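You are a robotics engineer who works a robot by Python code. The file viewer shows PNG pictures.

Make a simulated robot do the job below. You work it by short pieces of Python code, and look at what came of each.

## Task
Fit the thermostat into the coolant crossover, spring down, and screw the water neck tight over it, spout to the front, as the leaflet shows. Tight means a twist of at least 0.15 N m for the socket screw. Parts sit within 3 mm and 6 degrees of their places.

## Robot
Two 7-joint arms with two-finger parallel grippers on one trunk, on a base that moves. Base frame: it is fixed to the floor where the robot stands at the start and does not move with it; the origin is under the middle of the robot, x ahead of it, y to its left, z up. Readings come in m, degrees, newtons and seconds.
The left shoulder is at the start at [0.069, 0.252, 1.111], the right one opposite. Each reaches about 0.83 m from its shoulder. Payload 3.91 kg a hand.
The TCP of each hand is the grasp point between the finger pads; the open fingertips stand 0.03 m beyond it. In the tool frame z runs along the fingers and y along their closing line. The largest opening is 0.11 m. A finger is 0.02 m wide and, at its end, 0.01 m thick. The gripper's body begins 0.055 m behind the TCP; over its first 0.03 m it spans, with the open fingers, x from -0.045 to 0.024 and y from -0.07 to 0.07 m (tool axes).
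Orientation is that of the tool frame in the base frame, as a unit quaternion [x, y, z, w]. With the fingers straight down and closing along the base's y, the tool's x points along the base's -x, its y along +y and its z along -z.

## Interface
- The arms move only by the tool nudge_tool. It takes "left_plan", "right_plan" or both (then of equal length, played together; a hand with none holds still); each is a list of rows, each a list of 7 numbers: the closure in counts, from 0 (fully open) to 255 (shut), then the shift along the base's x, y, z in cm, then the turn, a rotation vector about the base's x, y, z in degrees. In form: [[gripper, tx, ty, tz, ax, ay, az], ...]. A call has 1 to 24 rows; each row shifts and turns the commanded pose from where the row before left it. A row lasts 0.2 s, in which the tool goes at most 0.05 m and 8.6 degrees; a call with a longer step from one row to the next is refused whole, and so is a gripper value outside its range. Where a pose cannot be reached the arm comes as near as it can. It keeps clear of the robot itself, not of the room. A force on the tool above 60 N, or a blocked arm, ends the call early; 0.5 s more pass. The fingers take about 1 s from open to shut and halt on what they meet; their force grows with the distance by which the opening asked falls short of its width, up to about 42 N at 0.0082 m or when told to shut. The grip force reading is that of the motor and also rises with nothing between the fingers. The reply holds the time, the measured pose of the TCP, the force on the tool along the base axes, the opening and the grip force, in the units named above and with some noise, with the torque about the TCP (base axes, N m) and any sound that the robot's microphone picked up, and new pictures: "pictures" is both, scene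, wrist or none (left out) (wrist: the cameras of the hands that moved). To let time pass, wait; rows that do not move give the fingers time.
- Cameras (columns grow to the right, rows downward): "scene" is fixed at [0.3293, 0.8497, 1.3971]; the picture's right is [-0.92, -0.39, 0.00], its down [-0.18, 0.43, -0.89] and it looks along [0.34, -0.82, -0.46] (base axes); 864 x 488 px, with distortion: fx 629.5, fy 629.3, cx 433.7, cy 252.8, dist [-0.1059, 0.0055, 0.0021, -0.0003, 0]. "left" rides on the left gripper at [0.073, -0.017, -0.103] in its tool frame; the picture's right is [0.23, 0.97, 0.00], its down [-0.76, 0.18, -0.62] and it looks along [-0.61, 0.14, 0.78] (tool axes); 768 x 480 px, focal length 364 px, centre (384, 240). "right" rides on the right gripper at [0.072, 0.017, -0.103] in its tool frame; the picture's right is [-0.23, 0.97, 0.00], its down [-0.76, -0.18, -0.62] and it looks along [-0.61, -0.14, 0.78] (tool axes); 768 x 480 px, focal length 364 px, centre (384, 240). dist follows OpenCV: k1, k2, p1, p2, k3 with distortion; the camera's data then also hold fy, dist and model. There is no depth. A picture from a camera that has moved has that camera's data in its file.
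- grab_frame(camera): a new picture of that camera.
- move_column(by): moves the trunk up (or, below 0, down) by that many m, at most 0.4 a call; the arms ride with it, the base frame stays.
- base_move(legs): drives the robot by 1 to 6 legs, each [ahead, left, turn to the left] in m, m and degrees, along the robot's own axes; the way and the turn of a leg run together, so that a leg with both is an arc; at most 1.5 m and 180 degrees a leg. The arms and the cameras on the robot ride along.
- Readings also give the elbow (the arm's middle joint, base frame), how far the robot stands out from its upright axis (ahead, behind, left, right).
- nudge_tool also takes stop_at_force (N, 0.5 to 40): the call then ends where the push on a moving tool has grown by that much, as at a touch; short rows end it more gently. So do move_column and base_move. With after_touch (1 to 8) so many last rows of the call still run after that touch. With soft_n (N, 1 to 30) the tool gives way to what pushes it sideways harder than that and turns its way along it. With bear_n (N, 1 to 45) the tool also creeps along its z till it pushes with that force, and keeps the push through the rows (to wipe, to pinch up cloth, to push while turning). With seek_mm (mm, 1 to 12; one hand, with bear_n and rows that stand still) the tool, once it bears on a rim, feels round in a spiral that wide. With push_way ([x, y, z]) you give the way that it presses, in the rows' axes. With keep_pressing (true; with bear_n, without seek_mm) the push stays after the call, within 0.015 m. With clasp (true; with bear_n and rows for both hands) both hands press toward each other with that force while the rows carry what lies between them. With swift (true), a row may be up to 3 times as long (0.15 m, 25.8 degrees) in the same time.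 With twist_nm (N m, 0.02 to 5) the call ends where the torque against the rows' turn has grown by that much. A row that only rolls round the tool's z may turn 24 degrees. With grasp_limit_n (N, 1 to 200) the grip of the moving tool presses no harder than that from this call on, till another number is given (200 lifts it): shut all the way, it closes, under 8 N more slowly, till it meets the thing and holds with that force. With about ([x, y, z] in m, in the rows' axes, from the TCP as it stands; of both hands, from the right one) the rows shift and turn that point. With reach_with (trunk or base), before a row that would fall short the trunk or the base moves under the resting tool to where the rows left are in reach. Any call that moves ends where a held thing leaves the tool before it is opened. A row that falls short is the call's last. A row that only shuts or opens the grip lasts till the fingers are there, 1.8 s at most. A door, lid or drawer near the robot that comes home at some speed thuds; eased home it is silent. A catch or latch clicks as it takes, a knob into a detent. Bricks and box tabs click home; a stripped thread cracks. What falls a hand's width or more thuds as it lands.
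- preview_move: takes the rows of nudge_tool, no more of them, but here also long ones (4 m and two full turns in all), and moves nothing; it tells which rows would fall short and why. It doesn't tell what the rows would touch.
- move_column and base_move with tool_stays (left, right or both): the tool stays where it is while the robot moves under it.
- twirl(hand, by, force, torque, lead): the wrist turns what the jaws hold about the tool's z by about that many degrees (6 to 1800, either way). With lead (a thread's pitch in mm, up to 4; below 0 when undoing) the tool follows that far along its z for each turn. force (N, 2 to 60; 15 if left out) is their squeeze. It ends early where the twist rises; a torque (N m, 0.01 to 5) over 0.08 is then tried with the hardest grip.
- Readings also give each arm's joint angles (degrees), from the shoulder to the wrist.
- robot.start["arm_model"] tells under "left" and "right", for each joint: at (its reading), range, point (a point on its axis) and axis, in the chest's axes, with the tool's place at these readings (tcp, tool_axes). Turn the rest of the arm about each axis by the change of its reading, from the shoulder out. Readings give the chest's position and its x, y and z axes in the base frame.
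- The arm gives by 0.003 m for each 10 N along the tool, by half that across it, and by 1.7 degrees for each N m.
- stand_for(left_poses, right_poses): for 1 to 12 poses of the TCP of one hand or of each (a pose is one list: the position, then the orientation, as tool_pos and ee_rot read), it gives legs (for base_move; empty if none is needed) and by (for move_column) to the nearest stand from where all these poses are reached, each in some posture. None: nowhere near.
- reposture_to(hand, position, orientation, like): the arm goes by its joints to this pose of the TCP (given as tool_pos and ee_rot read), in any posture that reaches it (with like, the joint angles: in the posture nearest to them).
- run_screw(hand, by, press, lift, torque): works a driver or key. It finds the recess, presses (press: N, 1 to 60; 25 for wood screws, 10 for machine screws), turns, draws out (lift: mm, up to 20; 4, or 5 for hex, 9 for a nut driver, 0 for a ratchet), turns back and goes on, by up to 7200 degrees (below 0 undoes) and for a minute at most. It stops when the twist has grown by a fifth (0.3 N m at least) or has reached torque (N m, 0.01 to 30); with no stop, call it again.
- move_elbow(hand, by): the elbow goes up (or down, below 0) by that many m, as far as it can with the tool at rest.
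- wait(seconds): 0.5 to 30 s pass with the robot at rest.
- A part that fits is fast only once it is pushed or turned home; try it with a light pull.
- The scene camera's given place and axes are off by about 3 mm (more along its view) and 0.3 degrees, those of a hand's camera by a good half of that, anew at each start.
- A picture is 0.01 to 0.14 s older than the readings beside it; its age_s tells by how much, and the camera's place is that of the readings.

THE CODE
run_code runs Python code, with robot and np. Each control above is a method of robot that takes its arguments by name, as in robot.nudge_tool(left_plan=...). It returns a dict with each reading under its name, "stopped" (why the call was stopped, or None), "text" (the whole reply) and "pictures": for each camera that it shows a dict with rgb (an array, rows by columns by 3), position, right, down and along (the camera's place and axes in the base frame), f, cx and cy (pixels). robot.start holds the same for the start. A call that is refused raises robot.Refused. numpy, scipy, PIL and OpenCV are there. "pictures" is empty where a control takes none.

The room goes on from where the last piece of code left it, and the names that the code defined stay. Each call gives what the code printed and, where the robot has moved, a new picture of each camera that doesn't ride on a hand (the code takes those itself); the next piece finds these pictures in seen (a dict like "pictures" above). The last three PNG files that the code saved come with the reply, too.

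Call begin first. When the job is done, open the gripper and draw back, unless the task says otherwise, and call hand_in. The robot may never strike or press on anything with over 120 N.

Request:
begin()

```text
The code runs in /workdir/runs/start0.
time_s: 0.0
left_tool_pos: [0.3374, 0.1424, 1.2229]
left_ee_rot: [-0.001, 1.0, -0.002, 0.0]
left_contact_force: [-0.1, -0.5, -0.2]
left_torque: [-0.01, 0.02, -0.01]
left_width: 0.11
left_grasp_force: 0.1
left_joint angles: [154.4, 35.3, -73.9, 109.6, 132.4, -110.9, 86.9]
left_elbow: [0.2987, 0.4203, 1.2831]
right_tool_pos: [0.4061, -0.1471, 1.216]
right_ee_rot: [0.0, 1.0, 0.001, 0.0]
right_contact_force: [-0.1, 1.1, -0.2]
right_torque: [-0.02, 0.04, 0.03]
right_width: 0.11
right_grasp_force: 0.1
right_joint angles: [148.0, 32.6, -73.6, 99.3, -57.7, 115.2, -102.3]
right_elbow: [0.3255, -0.408, 1.2643]
trunk travel left (down, up): [-0.375, 0.139]
robot x, y, heading: [-0.0022, 0.0006, -0.2]
stands out: [0.451, 0.3, 0.491, 0.48]
chest position: [0.0513, 0.0006, 1.12]
chest axes: [[0.8749, 0.0, -0.4843], [0.0, 1.0, 0.0], [0.4843, 0.0, 0.8749]]
at 0 s; pictures: scene
```

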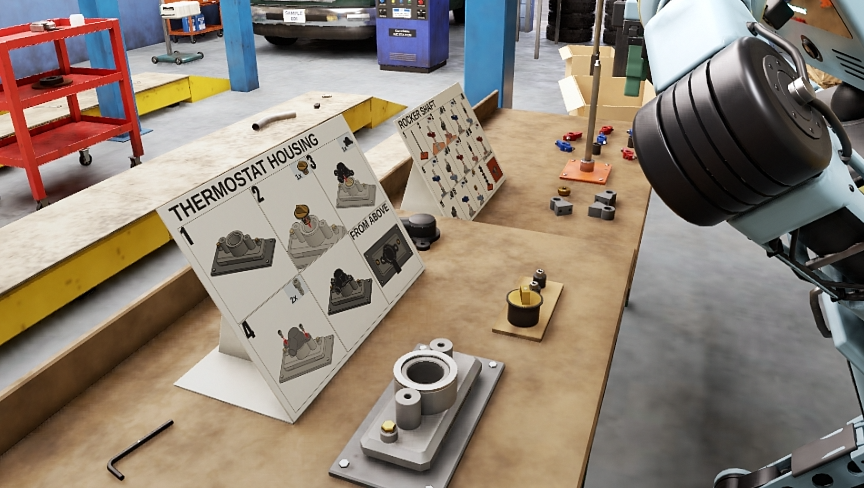

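```python
from PIL import Image
import cv2, json
def save(img,name,scale=1):
    im=Image.fromarray(img)
    if scale!=1: im=im.resize((int(im.width*scale),int(im.height*scale)),Image.LANCZOS)
    im.save(name)
print({k:(v if k not in('pictures','arm_model','text') else None) for k,v in robot.start.items()})
print(robot.start['arm_model'])
P={}
for c in ['scene','left','right']:
    r=robot.grab_frame(camera=c)
    p=r['pictures'][c]; P[c]=p
    print(c,{k:v for k,v in p.items() if k!='rgb'})
    save(p['rgb'],c+'.png',2 if c=='scene' else 1.5)
```

```text
{'stopped': None, 'text': None, 'time_s': 0.0, 'left_tool_pos': [0.3374, 0.1424, 1.2229], 'left_ee_rot': [-0.001, 1.0, -0.002, 0.0], 'left_contact_force': [-0.1, -0.5, -0.2], 'left_torque': [-0.01, 0.02, -0.01], 'left_width': 0.11, 'left_grasp_force': 0.1, 'left_joint angles': [154.4, 35.3, -73.9, 109.6, 132.4, -110.9, 86.9], 'left_elbow': [0.2987, 0.4203, 1.2831], 'right_tool_pos': [0.4061, -0.1471, 1.216], 'right_ee_rot': [0.0, 1.0, 0.001, 0.0], 'right_contact_force': [-0.1, 1.1, -0.2], 'right_torque': [-0.02, 0.04, 0.03], 'right_width': 0.11, 'right_grasp_force': 0.1, 'right_joint angles': [148.0, 32.6, -73.6, 99.3, -57.7, 115.2, -102.3], 'right_elbow': [0.3255, -0.408, 1.2643], 'trunk travel left (down, up)': [-0.375, 0.139], 'robot x, y, heading': [-0.0022, 0.0006, -0.2], 'stands out': [0.451, 0.3, 0.491, 0.48], 'chest position': [0.0513, 0.0006, 1.12], 'chest axes': [[0.8749, 0.0, -0.4843], [0.0, 1.0, 0.0], [0.4843, 0.0, 0.8749]], 'pictures': None, 'arm_model': None}
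{'left': {'at': [154.39, 35.31, -73.89, 109.56, 132.37, -110.91, 86.85], 'range': [[-66.0, 170.0], [-23.0, 147.0], [-147.0, 147.0], [2.0, 144.0], [-164.0, 164.0], [-115.0, 115.0], [-172.0, 172.0]], 'point': [[0.02, 0.182, 0.0], [0.02, 0.252, 0.0], [0.0552, 0.3097, 0.0735], [0.1371, 0.4209, 0.2635], [0.1344, 0.3377, 0.3238], [0.1077, 0.1429, 0.3945], [0.1343, 0.1429, 0.3464]], 'axis': [[0.0, -1.0, 0.0], [-0.9018, 0.0, 0.4322], [-0.3527, -0.578, -0.7359], [0.9357, -0.2264, -0.2706], [0.1277, 0.9323, -0.3385], [-0.8735, -0.0559, -0.4835], [-0.4843, 0.0012, 0.8749]], 'slides': [False, False, False, False, False, False, False], 'tcp': [0.1997, 0.1427, 0.2283], 'tool_axes': [[-0.8749, -0.0011, -0.4843], [-0.0004, 1.0, -0.0015], [0.4843, -0.0012, -0.8749]]}, 'right': {'at': [147.98, 32.63, -73.61, 99.27, -57.73, 115.16, -102.29], 'range': [[-66.0, 170.0], [-23.0, 147.0], [-147.0, 147.0], [2.0, 144.0], [-164.0, 164.0], [-115.0, 115.0], [-172.0, 172.0]], 'point': [[0.02, -0.182, 0.0], [0.02, -0.252, 0.0], [0.0646, -0.3058, 0.0713], [0.1696, -0.4072, 0.2553], [0.1794, -0.3324, 0.325], [0.1715, -0.1476, 0.4223], [0.1982, -0.1476, 0.3742]], 'axis': [[0.0, -1.0, 0.0], [0.8479, 0.0, -0.5302], [0.4465, -0.5392, 0.714], [-0.8941, -0.2377, 0.3796], [-0.0374, 0.8842, 0.4655], [-0.8547, 0.213, -0.4733], [0.4845, 0.0002, -0.8748]], 'slides': [False, False, False, False, False, False, False], 'tcp': [0.2636, -0.1476, 0.2561], 'tool_axes': [[-0.8748, 0.0002, -0.4845], [0.0001, 1.0, 0.0003], [0.4845, 0.0002, -0.8748]]}}
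scene {'position': array([0.3293, 0.8497, 1.3971]), 'right': array([-0.9228, -0.3853,  0.    ]), 'down': array([-0.1785,  0.4276, -0.8862]), 'along': array([ 0.3415, -0.8177, -0.4634]), 'f': 629.5, 'cx': 433.7, 'cy': 252.8, 'fy': 629.3, 'dist': array([-0.1059,  0.0055,  0.0021, -0.0003,  0.    ]), 'model': 'radial', 'age_s': 0.039}
left {'position': array([0.2645, 0.1257, 1.326 ]), 'right': array([-2.280e-01,  9.737e-01, -6.000e-04]), 'down': array([0.7618, 0.1788, 0.6226]), 'along': array([ 0.6063,  0.1415, -0.7825]), 'f': 364.1, 'cx': 384.0, 'cy': 240.0, 'age_s': 0.037}
right {'position': array([ 0.3322, -0.1281,  1.3196]), 'right': array([ 2.268e-01,  9.739e-01, -2.000e-04]), 'down': array([ 0.7612, -0.1772,  0.6238]), 'along': array([ 0.6075, -0.1416, -0.7816]), 'f': 364.1, 'cx': 384.0, 'cy': 240.0, 'age_s': 0.025}
at 0 s; pictures: scene.png, left.png, right.png
```

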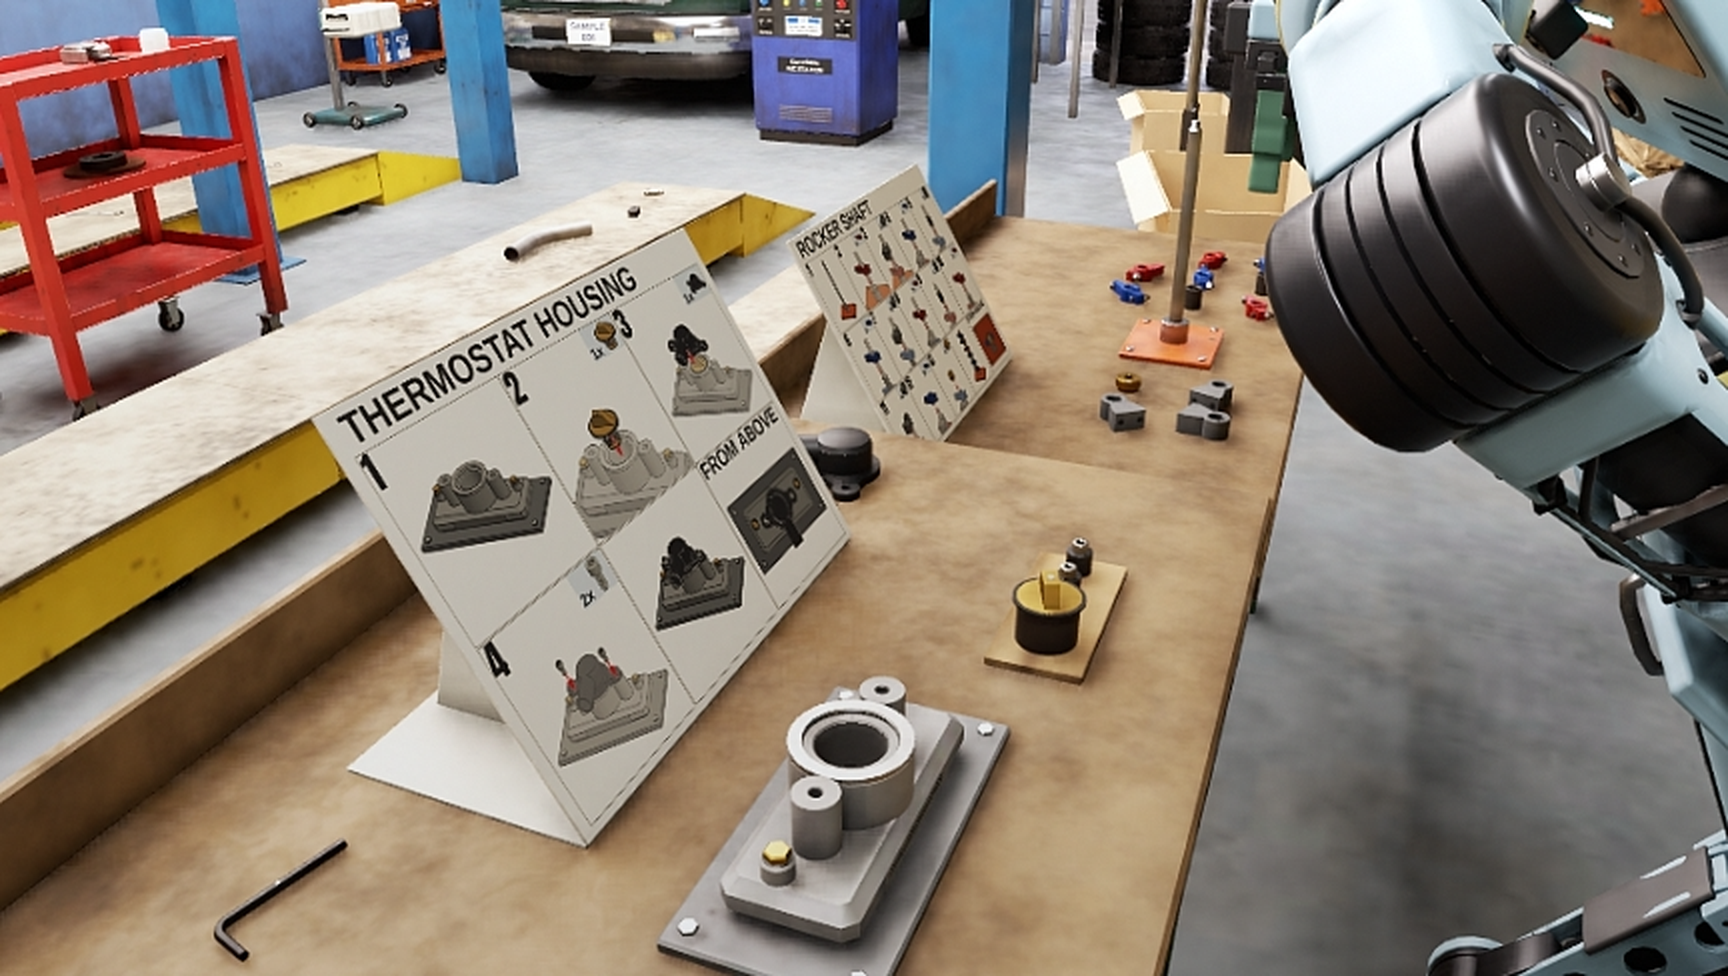

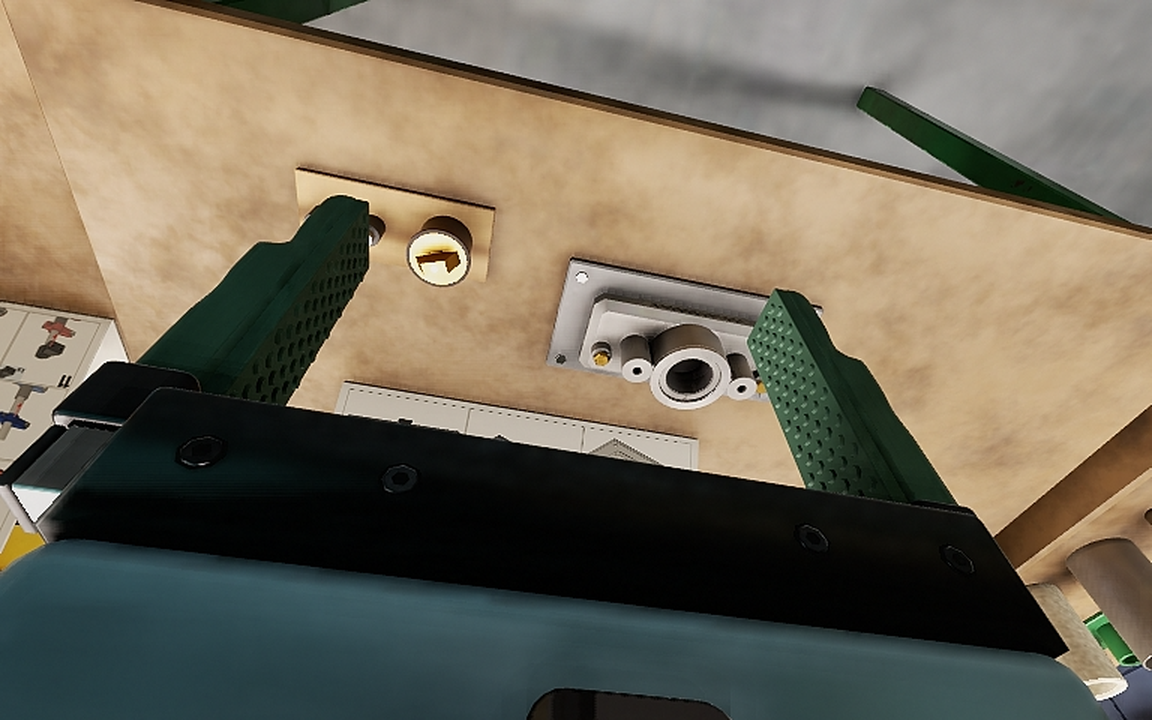

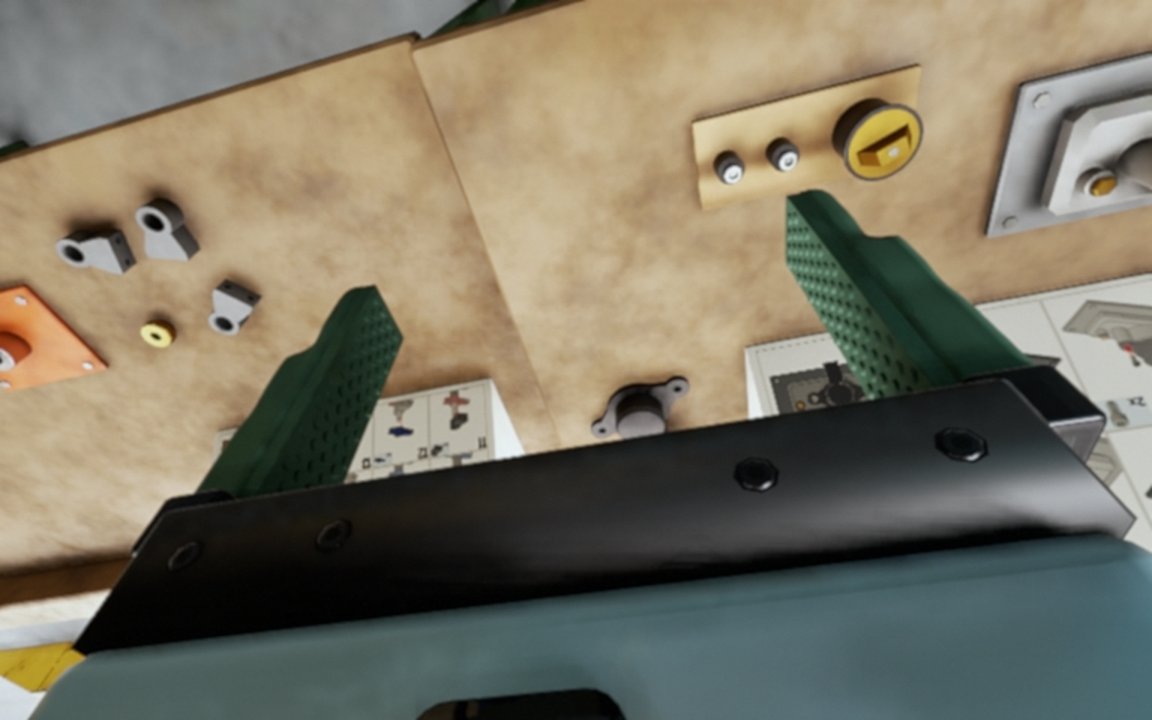

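```python
from scipy.spatial.transform import Rotation as R
def ray(p,u,v):
    if 'dist' in p:
        K=np.array([[p['f'],0,p['cx']],[0,p.get('fy',p['f']),p['cy']],[0,0,1]])
        x,y=cv2.undistortPoints(np.array([[[u,v]]],float),K,np.array(p['dist']))[0,0]
    else:
        x=(u-p['cx'])/p['f']; y=(v-p['cy'])/p['f']
    d=np.array(p['along'])+x*np.array(p['right'])+y*np.array(p['down'])
    return np.array(p['position']),d/np.linalg.norm(d)
def proj(p,X):
    X=np.atleast_2d(X)-np.array(p['position'])
    z=X@p['along']; x=X@p['right']/z; y=X@p['down']/z
    if 'dist' in p:
        k1,k2,p1,p2,k3=p['dist']; r2=x*x+y*y; f=1+k1*r2+k2*r2*r2+k3*r2**3
        x,y=x*f+2*p1*x*y+p2*(r2+2*x*x), y*f+p1*(r2+2*y*y)+2*p2*x*y
    return np.stack([p['cx']+p['f']*x,p['cy']+p.get('fy',p['f'])*y],1)
def tri(obs):
    A=np.zeros((3,3));b=np.zeros(3)
    for p,u,v in obs:
        o,d=ray(p,u,v); M=np.eye(3)-np.outer(d,d); A+=M;b+=M@o
    X=np.linalg.solve(A,b)
    return X,[np.round(proj(p,X)[0]-[u,v],1).tolist() for p,u,v in obs]
def onz(p,u,v,z):
    o,d=ray(p,u,v); return o+d*(z-o[2])/d[2]
def crop(p,x0,y0,x1,y1,s,name,grid=None,rot=False):
    rgb=p['rgb'] if isinstance(p,dict) else p
    im=Image.fromarray(rgb[y0:y1,x0:x1]).resize(((x1-x0)*s,(y1-y0)*s),Image.BICUBIC)
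    if rot: im=im.rotate(180)
    im.save(name)
np.set_printoptions(precision=4,suppress=True)
S,L,Rr=P['scene'],P['left'],P['right']
print('bore',tri([(S,850/2,738/2),(L,688/1.5,378/1.5)]))
print('boss L',tri([(S,816/2,792/2),(L,741/1.5,389/1.5)]))
print('boss R',tri([(S,882/2,689/2),(L,637/1.5,370/1.5)]))
print('therm top',tri([(S,1050/2,577/2),(L,437/1.5,265/1.5),(Rr,893/1.5,153/1.5)]))
print('screw1',tri([(S,1068/2,567/2),(Rr,789/1.5,158/1.5)]))
print('screw2',tri([(S,1080/2,543/2),(Rr,733/1.5,172/1.5)]))
print('board corner',tri([(S,1081/2,680/2),(L,495/1.5,208/1.5),(Rr,919/1.5,66/1.5)]))
print('neck',tri([(S,843/2,437/2),(Rr,641/1.5,425/1.5)]))
crop(S,150,100,440,430,4,'a.png')
crop(S,480,250,600,360,8,'b.png')
```

```text
bore (array([0.5676, 0.3055, 0.9313]), [[0.1, 0.2], [-0.0, 0.1]])
boss L (array([0.566 , 0.3587, 0.9334]), [[-0.6, -0.5], [0.2, -0.6]])
boss R (array([0.5678, 0.2549, 0.933 ]), [[0.0, 0.1], [-0.0, 0.1]])
therm top (array([0.5093, 0.0636, 0.9206]), [[1.6, 1.0], [0.2, 1.9], [-0.7, 0.6]])
screw1 (array([ 0.5098, -0.0002,  0.8942]), [[1.7, 1.1], [0.2, 2.9]])
screw2 (array([ 0.511 , -0.0427,  0.8937]), [[1.5, 1.0], [0.3, 2.6]])
board corner (array([0.4721, 0.1014, 0.8643]), [[1.3, 0.3], [0.8, 0.7], [-1.0, 1.4]])
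neck (array([ 0.7729, -0.1565,  0.8938]), [[0.9, 1.3], [0.2, 1.8]])
at 0 s; pictures: a.png, b.png
```

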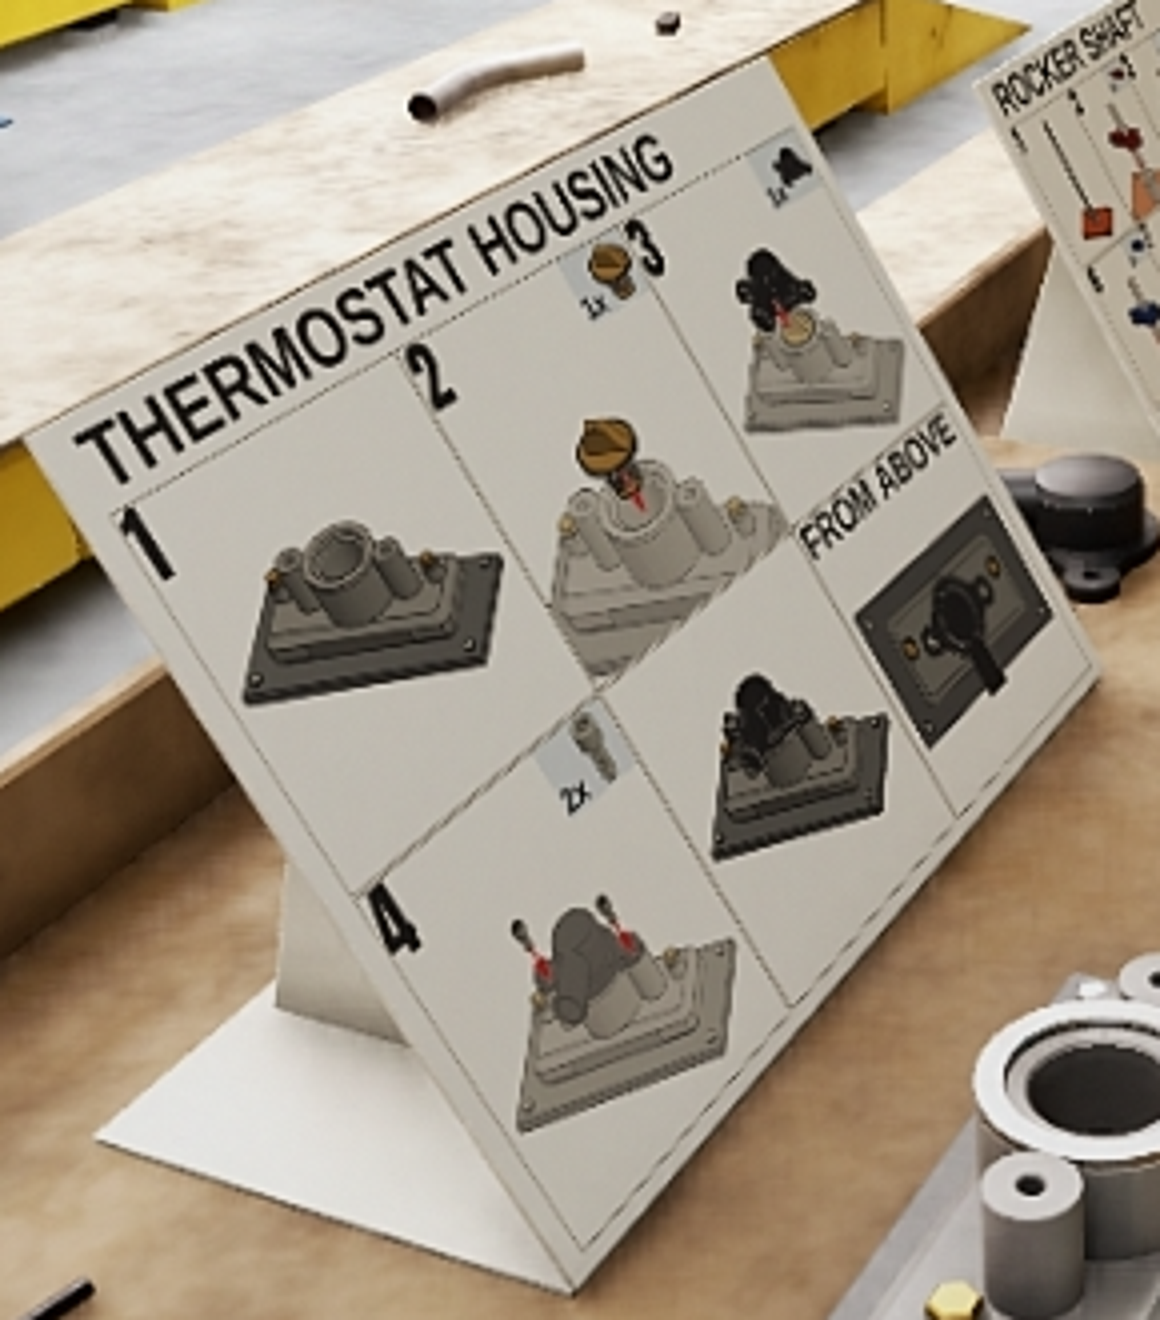

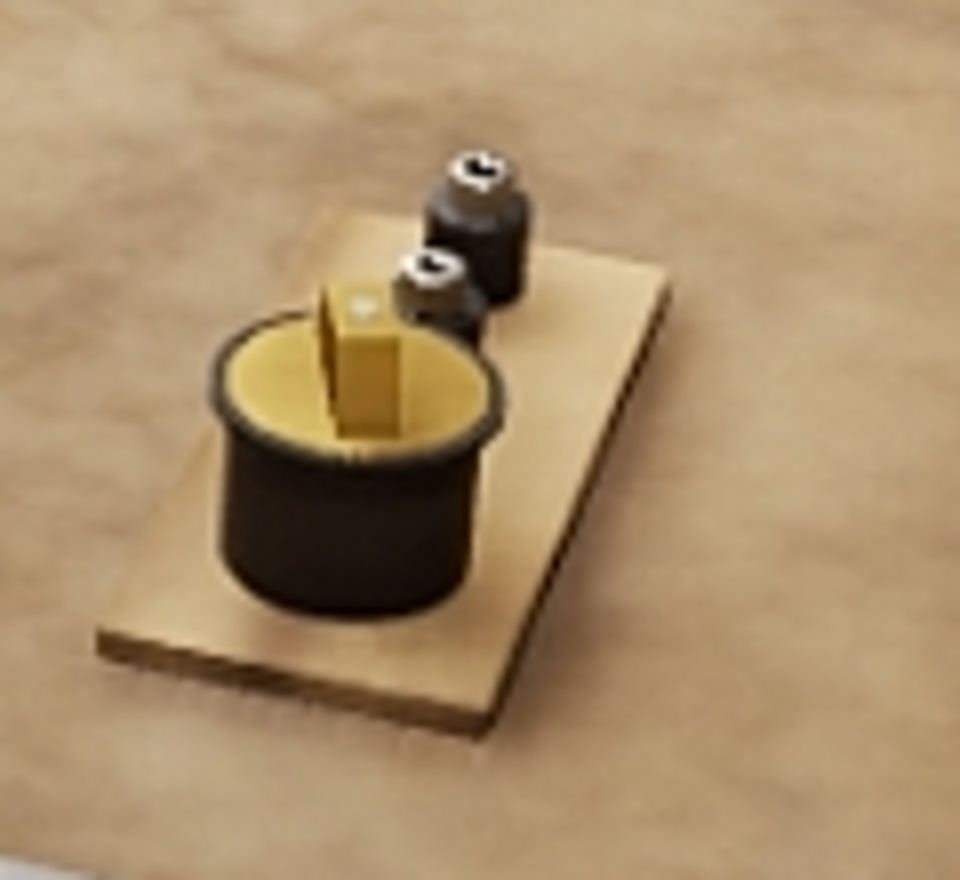

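```python
zt=0.862
for n,(u,v) in dict(lfBL=(587,845),lfBR=(849,538),lfback=(349,768),keyend=(345,845),keybend=(218,930),keyshort=(245,957),edge1=(1165,975),edge2=(1270,500),plate1=(657,945),plate2=(1008,728)).items():
    print(n,onz(S,u/2,v/2,zt))
# leaflet top corners: same y as the bottom ones
for (u,v),y in (((312,417),onz(S,587/2,845/2,zt)[1]),((684,230),onz(S,849/2,538/2,zt)[1])):
    o,d=ray(S,u/2,v/2); print(o+d*(y-o[1])/d[1])
ST={'r':robot.start,'grip':{'left':0,'right':0}}
def upd(r):
    if 'left_tool_pos' in r: ST['r']=r
    return r
def pose(h):
    r=ST['r']; return np.array(r[h+'_tool_pos']),R.from_quat(r[h+'_ee_rot'])
RD=R.from_quat([0,1,0,0])
def rot(yaw=0,pitch=0,roll=0):
    # pitch>0: fingers lean forward (tool z toward +x)
    return R.from_euler('z',yaw,degrees=True)*R.from_euler('y',-pitch,degrees=True)*R.from_euler('x',roll,degrees=True)*RD
def rep(h,r=None):
    r=r or ST['r']; p=np.array(r[h+'_tool_pos']); q=R.from_quat(r[h+'_ee_rot'])
    e=(q*RD.inv()).as_euler('ZYX',degrees=True)
    print(h,'t',r.get('time_s'),'pos',p,'ypr',np.round([e[0],-e[1],e[2]],1),'F',r[h+'_contact_force'],'T',r[h+'_torque'],'w',r[h+'_width'],'g',r[h+'_grasp_force'],'J',r[h+'_joint angles'],'stop',r.get('stopped'))
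    ex=[l for l in r['text'].split('\n') if not any(l.startswith(k) for k in('left_','right_','time_s','trunk','robot x','stands','chest','at '))]
    if ex: print('   ',ex)
def rows_to(h,p=None,q=None,g=None,step=0.03,astep=7,n=None):
    p0,q0=pose(h)
    dp=np.zeros(3) if p is None else np.array(p)-p0
    dr=np.zeros(3) if q is None else (q*q0.inv()).as_rotvec(degrees=True)
    if g is None: g=ST['grip'][h]
    n=n or max(1,int(np.ceil(max(np.linalg.norm(dp)/step,np.linalg.norm(dr)/astep))))
    return [[g]+(dp/n*100).tolist()+(dr/n).tolist()]*n
def nud(h,rows,**k):
    r=upd(robot.nudge_tool(**{h+'_plan':rows},**k)); ST['grip'][h]=rows[-1][0]; return r
def move(h,p=None,q=None,g=None,step=0.03,astep=7,quiet=False,**k):
    rows=rows_to(h,p,q,g,step,astep)
    for i in range(0,len(rows),24):
        r=nud(h,rows[i:i+24],**k)
        if r['stopped']: break
    if not quiet or r['stopped']: rep(h)
    return r
def prev(h,p,q):
    print(robot.preview_move(**{h+'_plan':rows_to(h,p,q,n=6)})['text'])
def shot(c,name=None,s=1.5,flip=False):
    p=robot.grab_frame(camera=c)['pictures'][c]
    if name: save(p['rgb'][::-1,::-1] if flip else p['rgb'],name,s)
    return p
prev('left',[0.50,0.28,1.12],rot(0,20))
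prev('left',[0.567,0.306,0.95],rot(0,0))
prev('left',[0.51,0.064,0.92],rot(0,0))
prev('right',[0.773,-0.157,0.89],rot(0,0))
```

```text
lfBL [0.7094 0.3835 0.862 ]
lfBR [ 0.7149 -0.0319  0.862 ]
lfback [0.8973 0.3863 0.862 ]
keyend [0.847 0.445 0.862]
keybend [0.865  0.5314 0.862 ]
keyshort [0.835  0.5396 0.862 ]
edge1 [0.3635 0.3494 0.862 ]
edge2 [ 0.3804 -0.2507  0.862 ]
plate1 [0.6287 0.4358 0.862 ]
plate2 [0.5073 0.1727 0.862 ]
[0.8616 0.3835 1.1213]
[ 0.8615 -0.0319  1.1214]
every row is in reach
every row is in reach
every row is in reach
right hand would fall short: row 5, 6 (row 5: the arm is stretched; short by 0.011 m and 0.0 degrees; no clear posture reaches the last pose from here; it does with the base 0.1 m ahead and 0.0 to the left and the trunk moved by -0.15; with reach_with the robot looks for a place from which the rows are in reach)
at 0 s; pictures: scene
```

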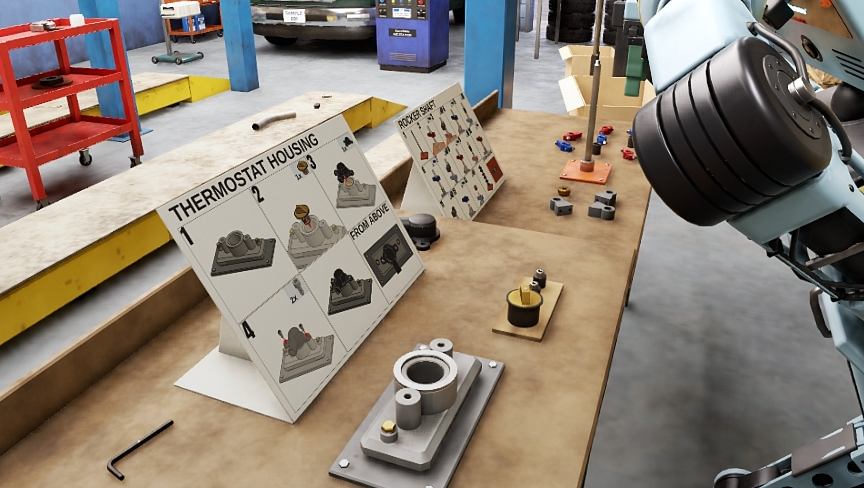

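```python
prev('left',[0.58,0.17,1.14],rot(0,38))
move('left',[0.58,0.17,1.14],rot(0,38))
p=shot('left','a.png',2,True)
```

```text
every row is in reach
left t 2.2 pos [0.5787 0.1742 1.1417] ypr [-0.1 37.6  0.4] F [-0.2, 0.6, 0.1] T [0.04, -0.01, 0.01] w 0.11 g 0.0 J [139.0, 39.0, -84.5, 104.3, 75.3, -88.1, 64.7] stop None
    ["left joints allow a turn about the tool's z of: [240.0, -110.0]"]
at 2 s; pictures: scene, a.png
```

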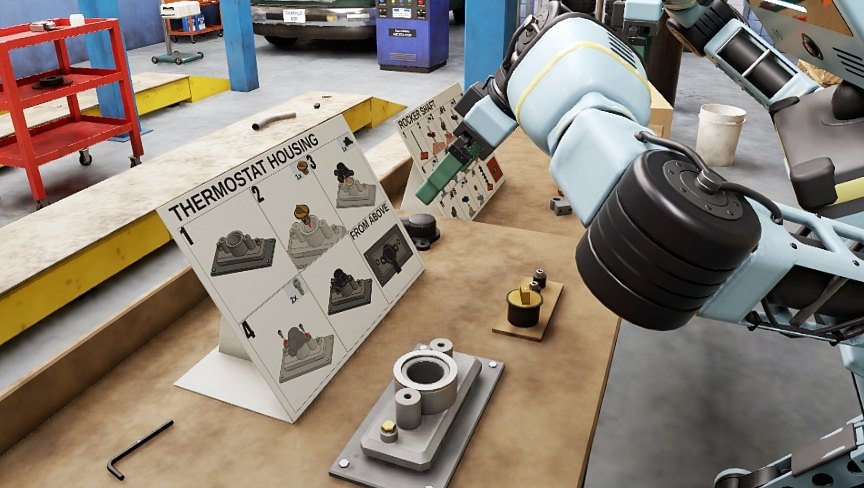

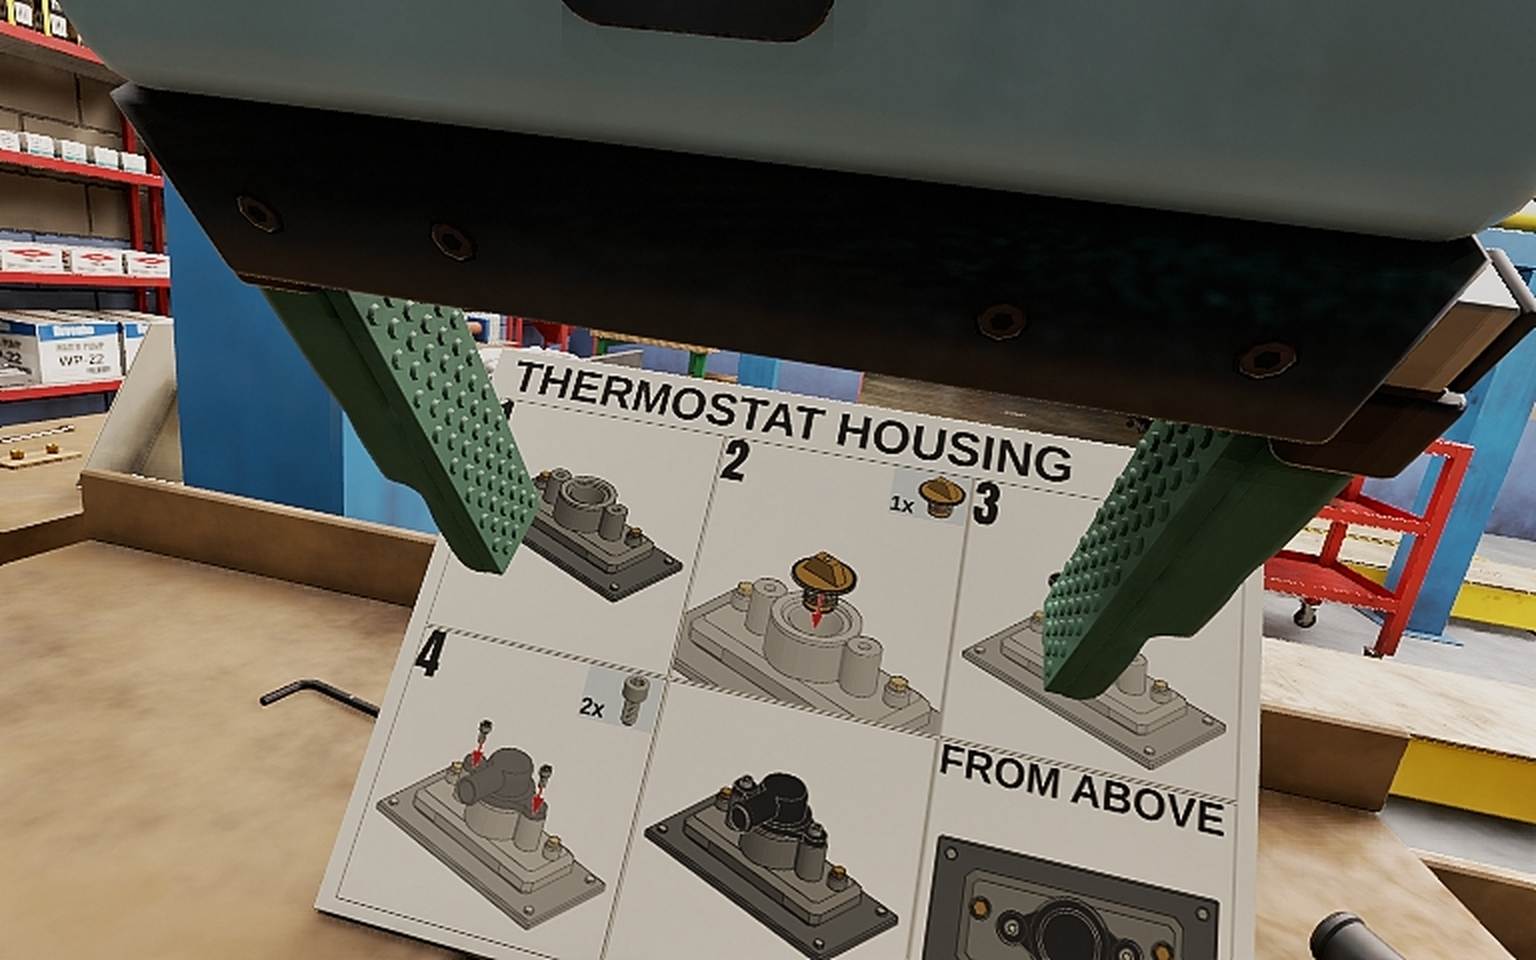

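```python
V={}
V['leaf1']=p
move('left',[0.62,0.13,1.08],rot(0,30))
p=shot('left','a.png',2,True); V['leaf2']=p
def rect(p,o,ex,ey,w,h,res):
    uu,vv=np.meshgrid(np.arange(int(w/res)),np.arange(int(h/res)))
    X=np.array(o)+uu.reshape(-1,1)*res*np.array(ex)+vv.reshape(-1,1)*res*np.array(ey)
    uv=proj(p,X).astype(np.float32)
    return cv2.remap(p['rgb'],uv[:,0].reshape(uu.shape),uv[:,1].reshape(uu.shape),cv2.INTER_CUBIC)
ey=np.array([0.712-0.8616,0,0.862-1.1213]);ey/=np.linalg.norm(ey)
save(rect(p,[0.8616,0.3835,1.1213],[0,-1,0],ey,0.43,0.31,0.0003),'b.png')
```

```text
left t 3.3 pos [0.6213 0.128  1.0819] ypr [ 0.  30.5  0. ] F [0.3, -0.1, 0.3] T [-0.02, 0.01, -0.03] w 0.11 g 0.2 J [134.9, 28.8, -88.2, 91.2, 76.8, -85.0, 62.9] stop None
    ["left joints allow a turn about the tool's z of: [230.0, -110.0]"]
at 3 s; pictures: scene, a.png, b.png
```

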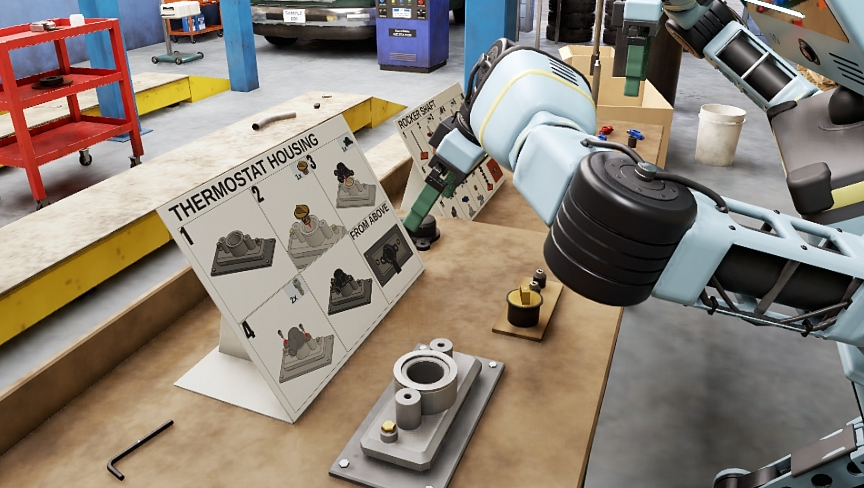

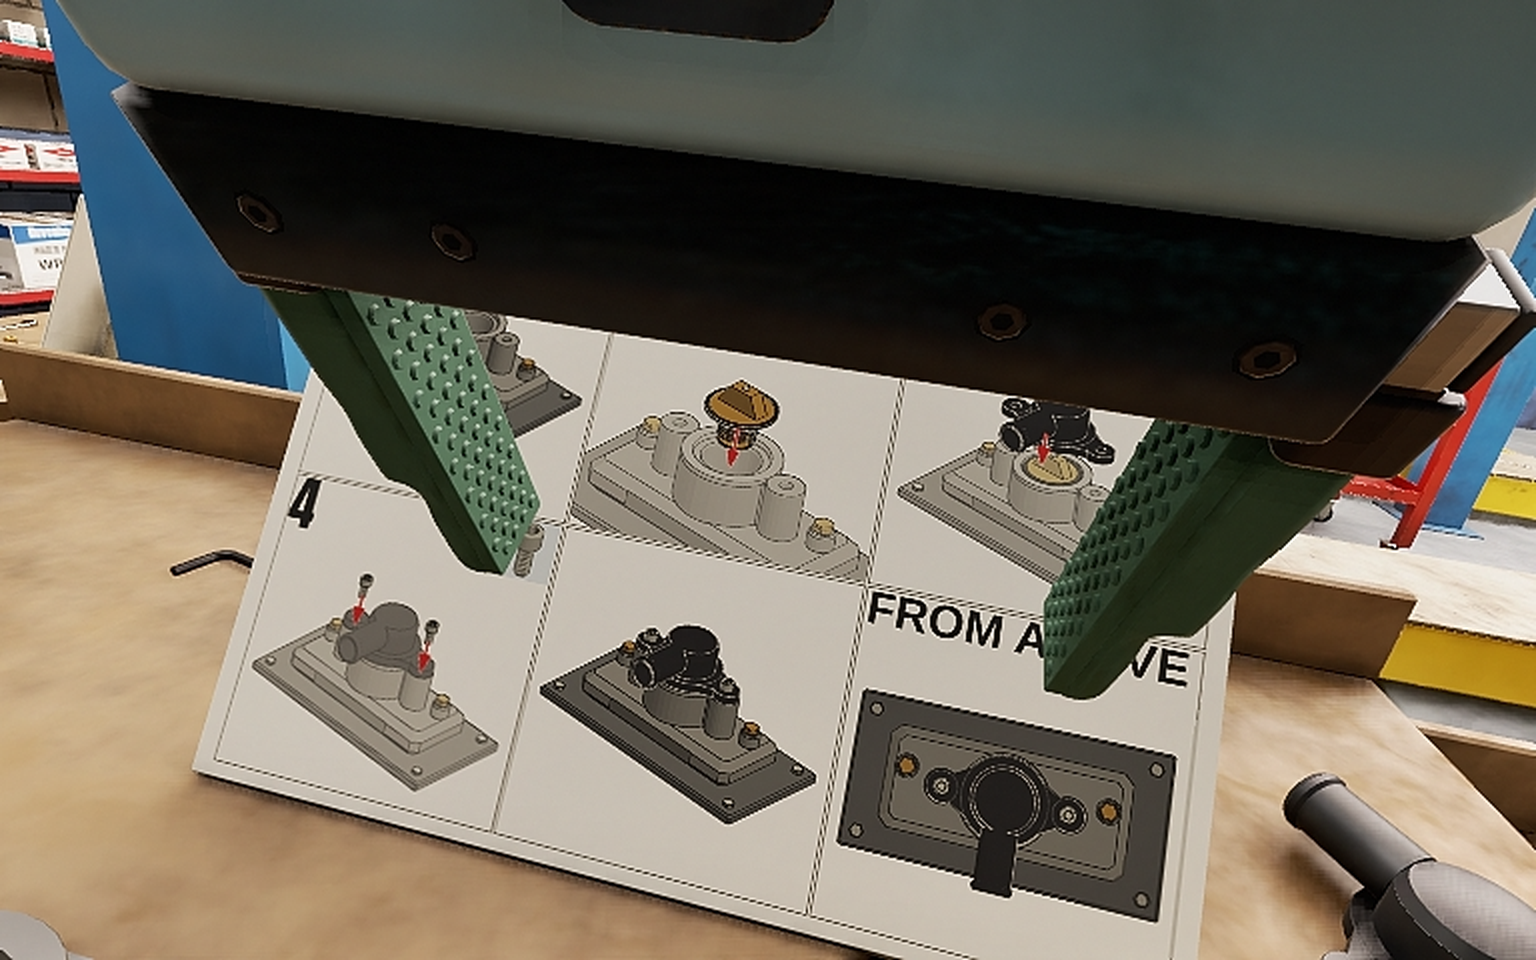

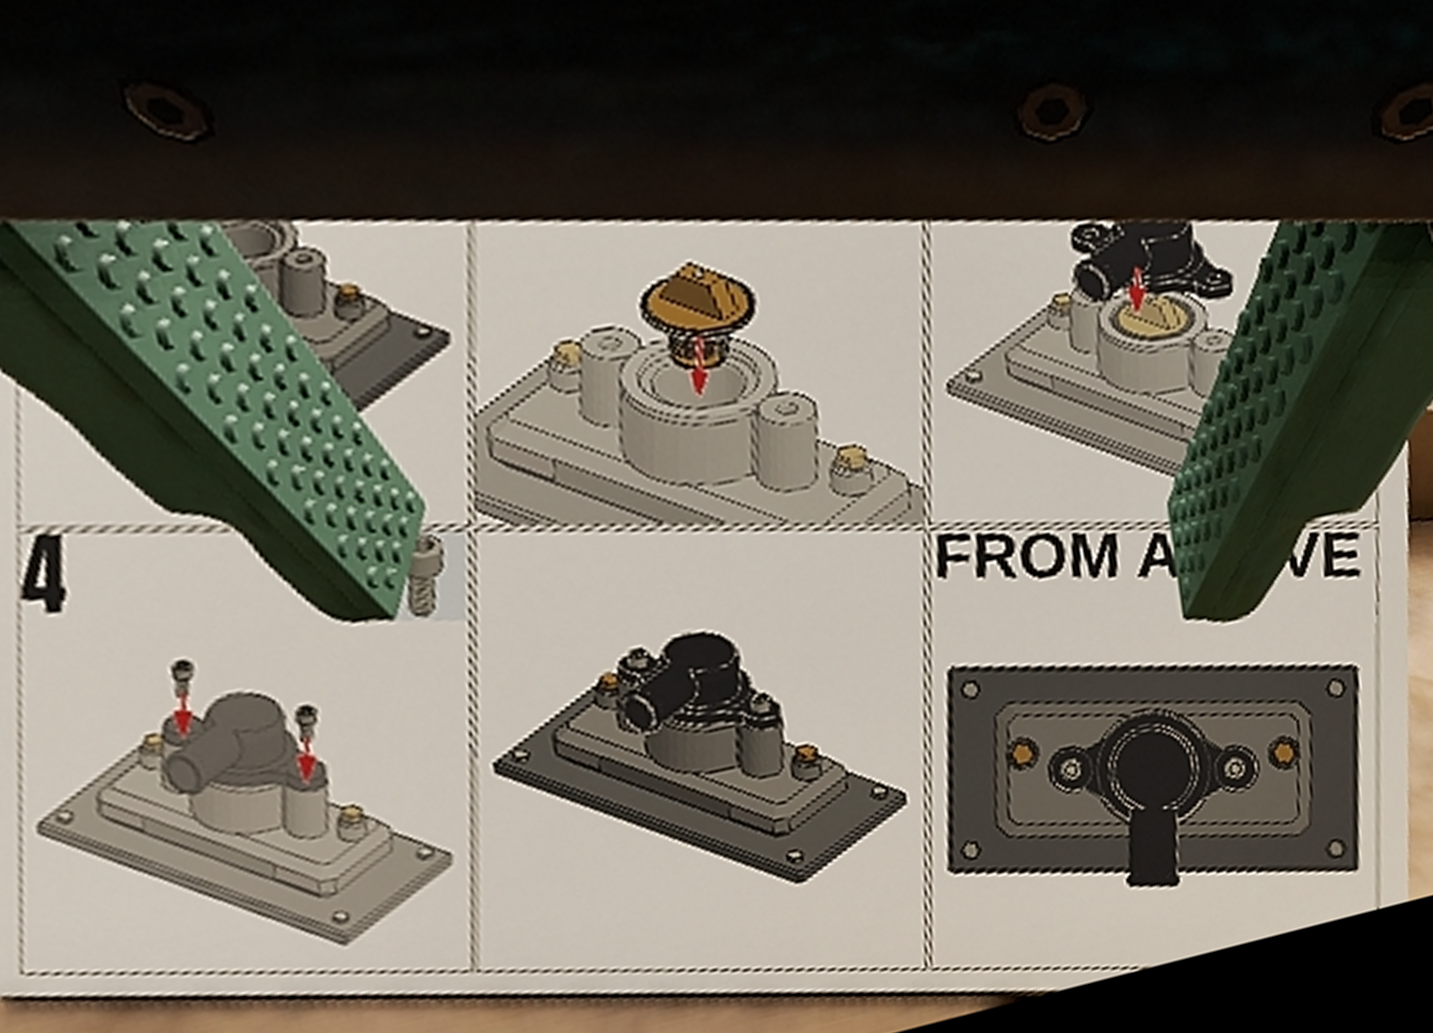

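```python
def tshot(h,name=None,s=1.5,flip=False):
    r=upd(robot.wait(seconds=0.5))
    p=shot(h,name,s,flip); p['tp'],p['tq']=pose(h); return p
move('left',[0.567,0.306,1.06],rot(0,0))
move('left',[0.567,0.306,1.0],rot(0,0))
V['c0']=tshot('left','a.png',2)
move('left',[0.567,0.306,1.0],rot(-60,0))
V['c1']=tshot('left','b.png',2)
```

```text
left t 5.3 pos [0.5672 0.3024 1.0548] ypr [-0.1 -0.2 -0.2] F [0.6, -0.9, -0.5] T [0.01, 0.02, -0.03] w 0.11 g 0.0 J [131.0, 45.6, -86.9, 83.3, 97.8, -102.8, 38.8] stop None
    ["left joints allow a turn about the tool's z of: [210.0, -130.0]"]
left t 6.2 pos [0.5657 0.3076 1.0017] ypr [ 0.5  0.2 -0. ] F [-0.4, 0.0, 0.6] T [0.02, 0.03, 0.02] w 0.11 g 0.0 J [125.6, 47.8, -87.7, 86.8, 94.2, -97.5, 39.8] stop None
    ["left joints allow a turn about the tool's z of: [210.0, -130.0]"]
left t 8.8 pos [0.5687 0.3063 1.0002] ypr [-60.2  -0.1  -0.1] F [-0.5, 0.1, 0.5] T [0.03, 0.01, 0.02] w 0.11 g 0.1 J [123.8, 47.2, -86.2, 86.3, 93.3, -98.2, -20.7] stop None
    ["left joints allow a turn about the tool's z of: [150.0, -190.0]"]
at 9 s; pictures: scene, a.png, b.png
```

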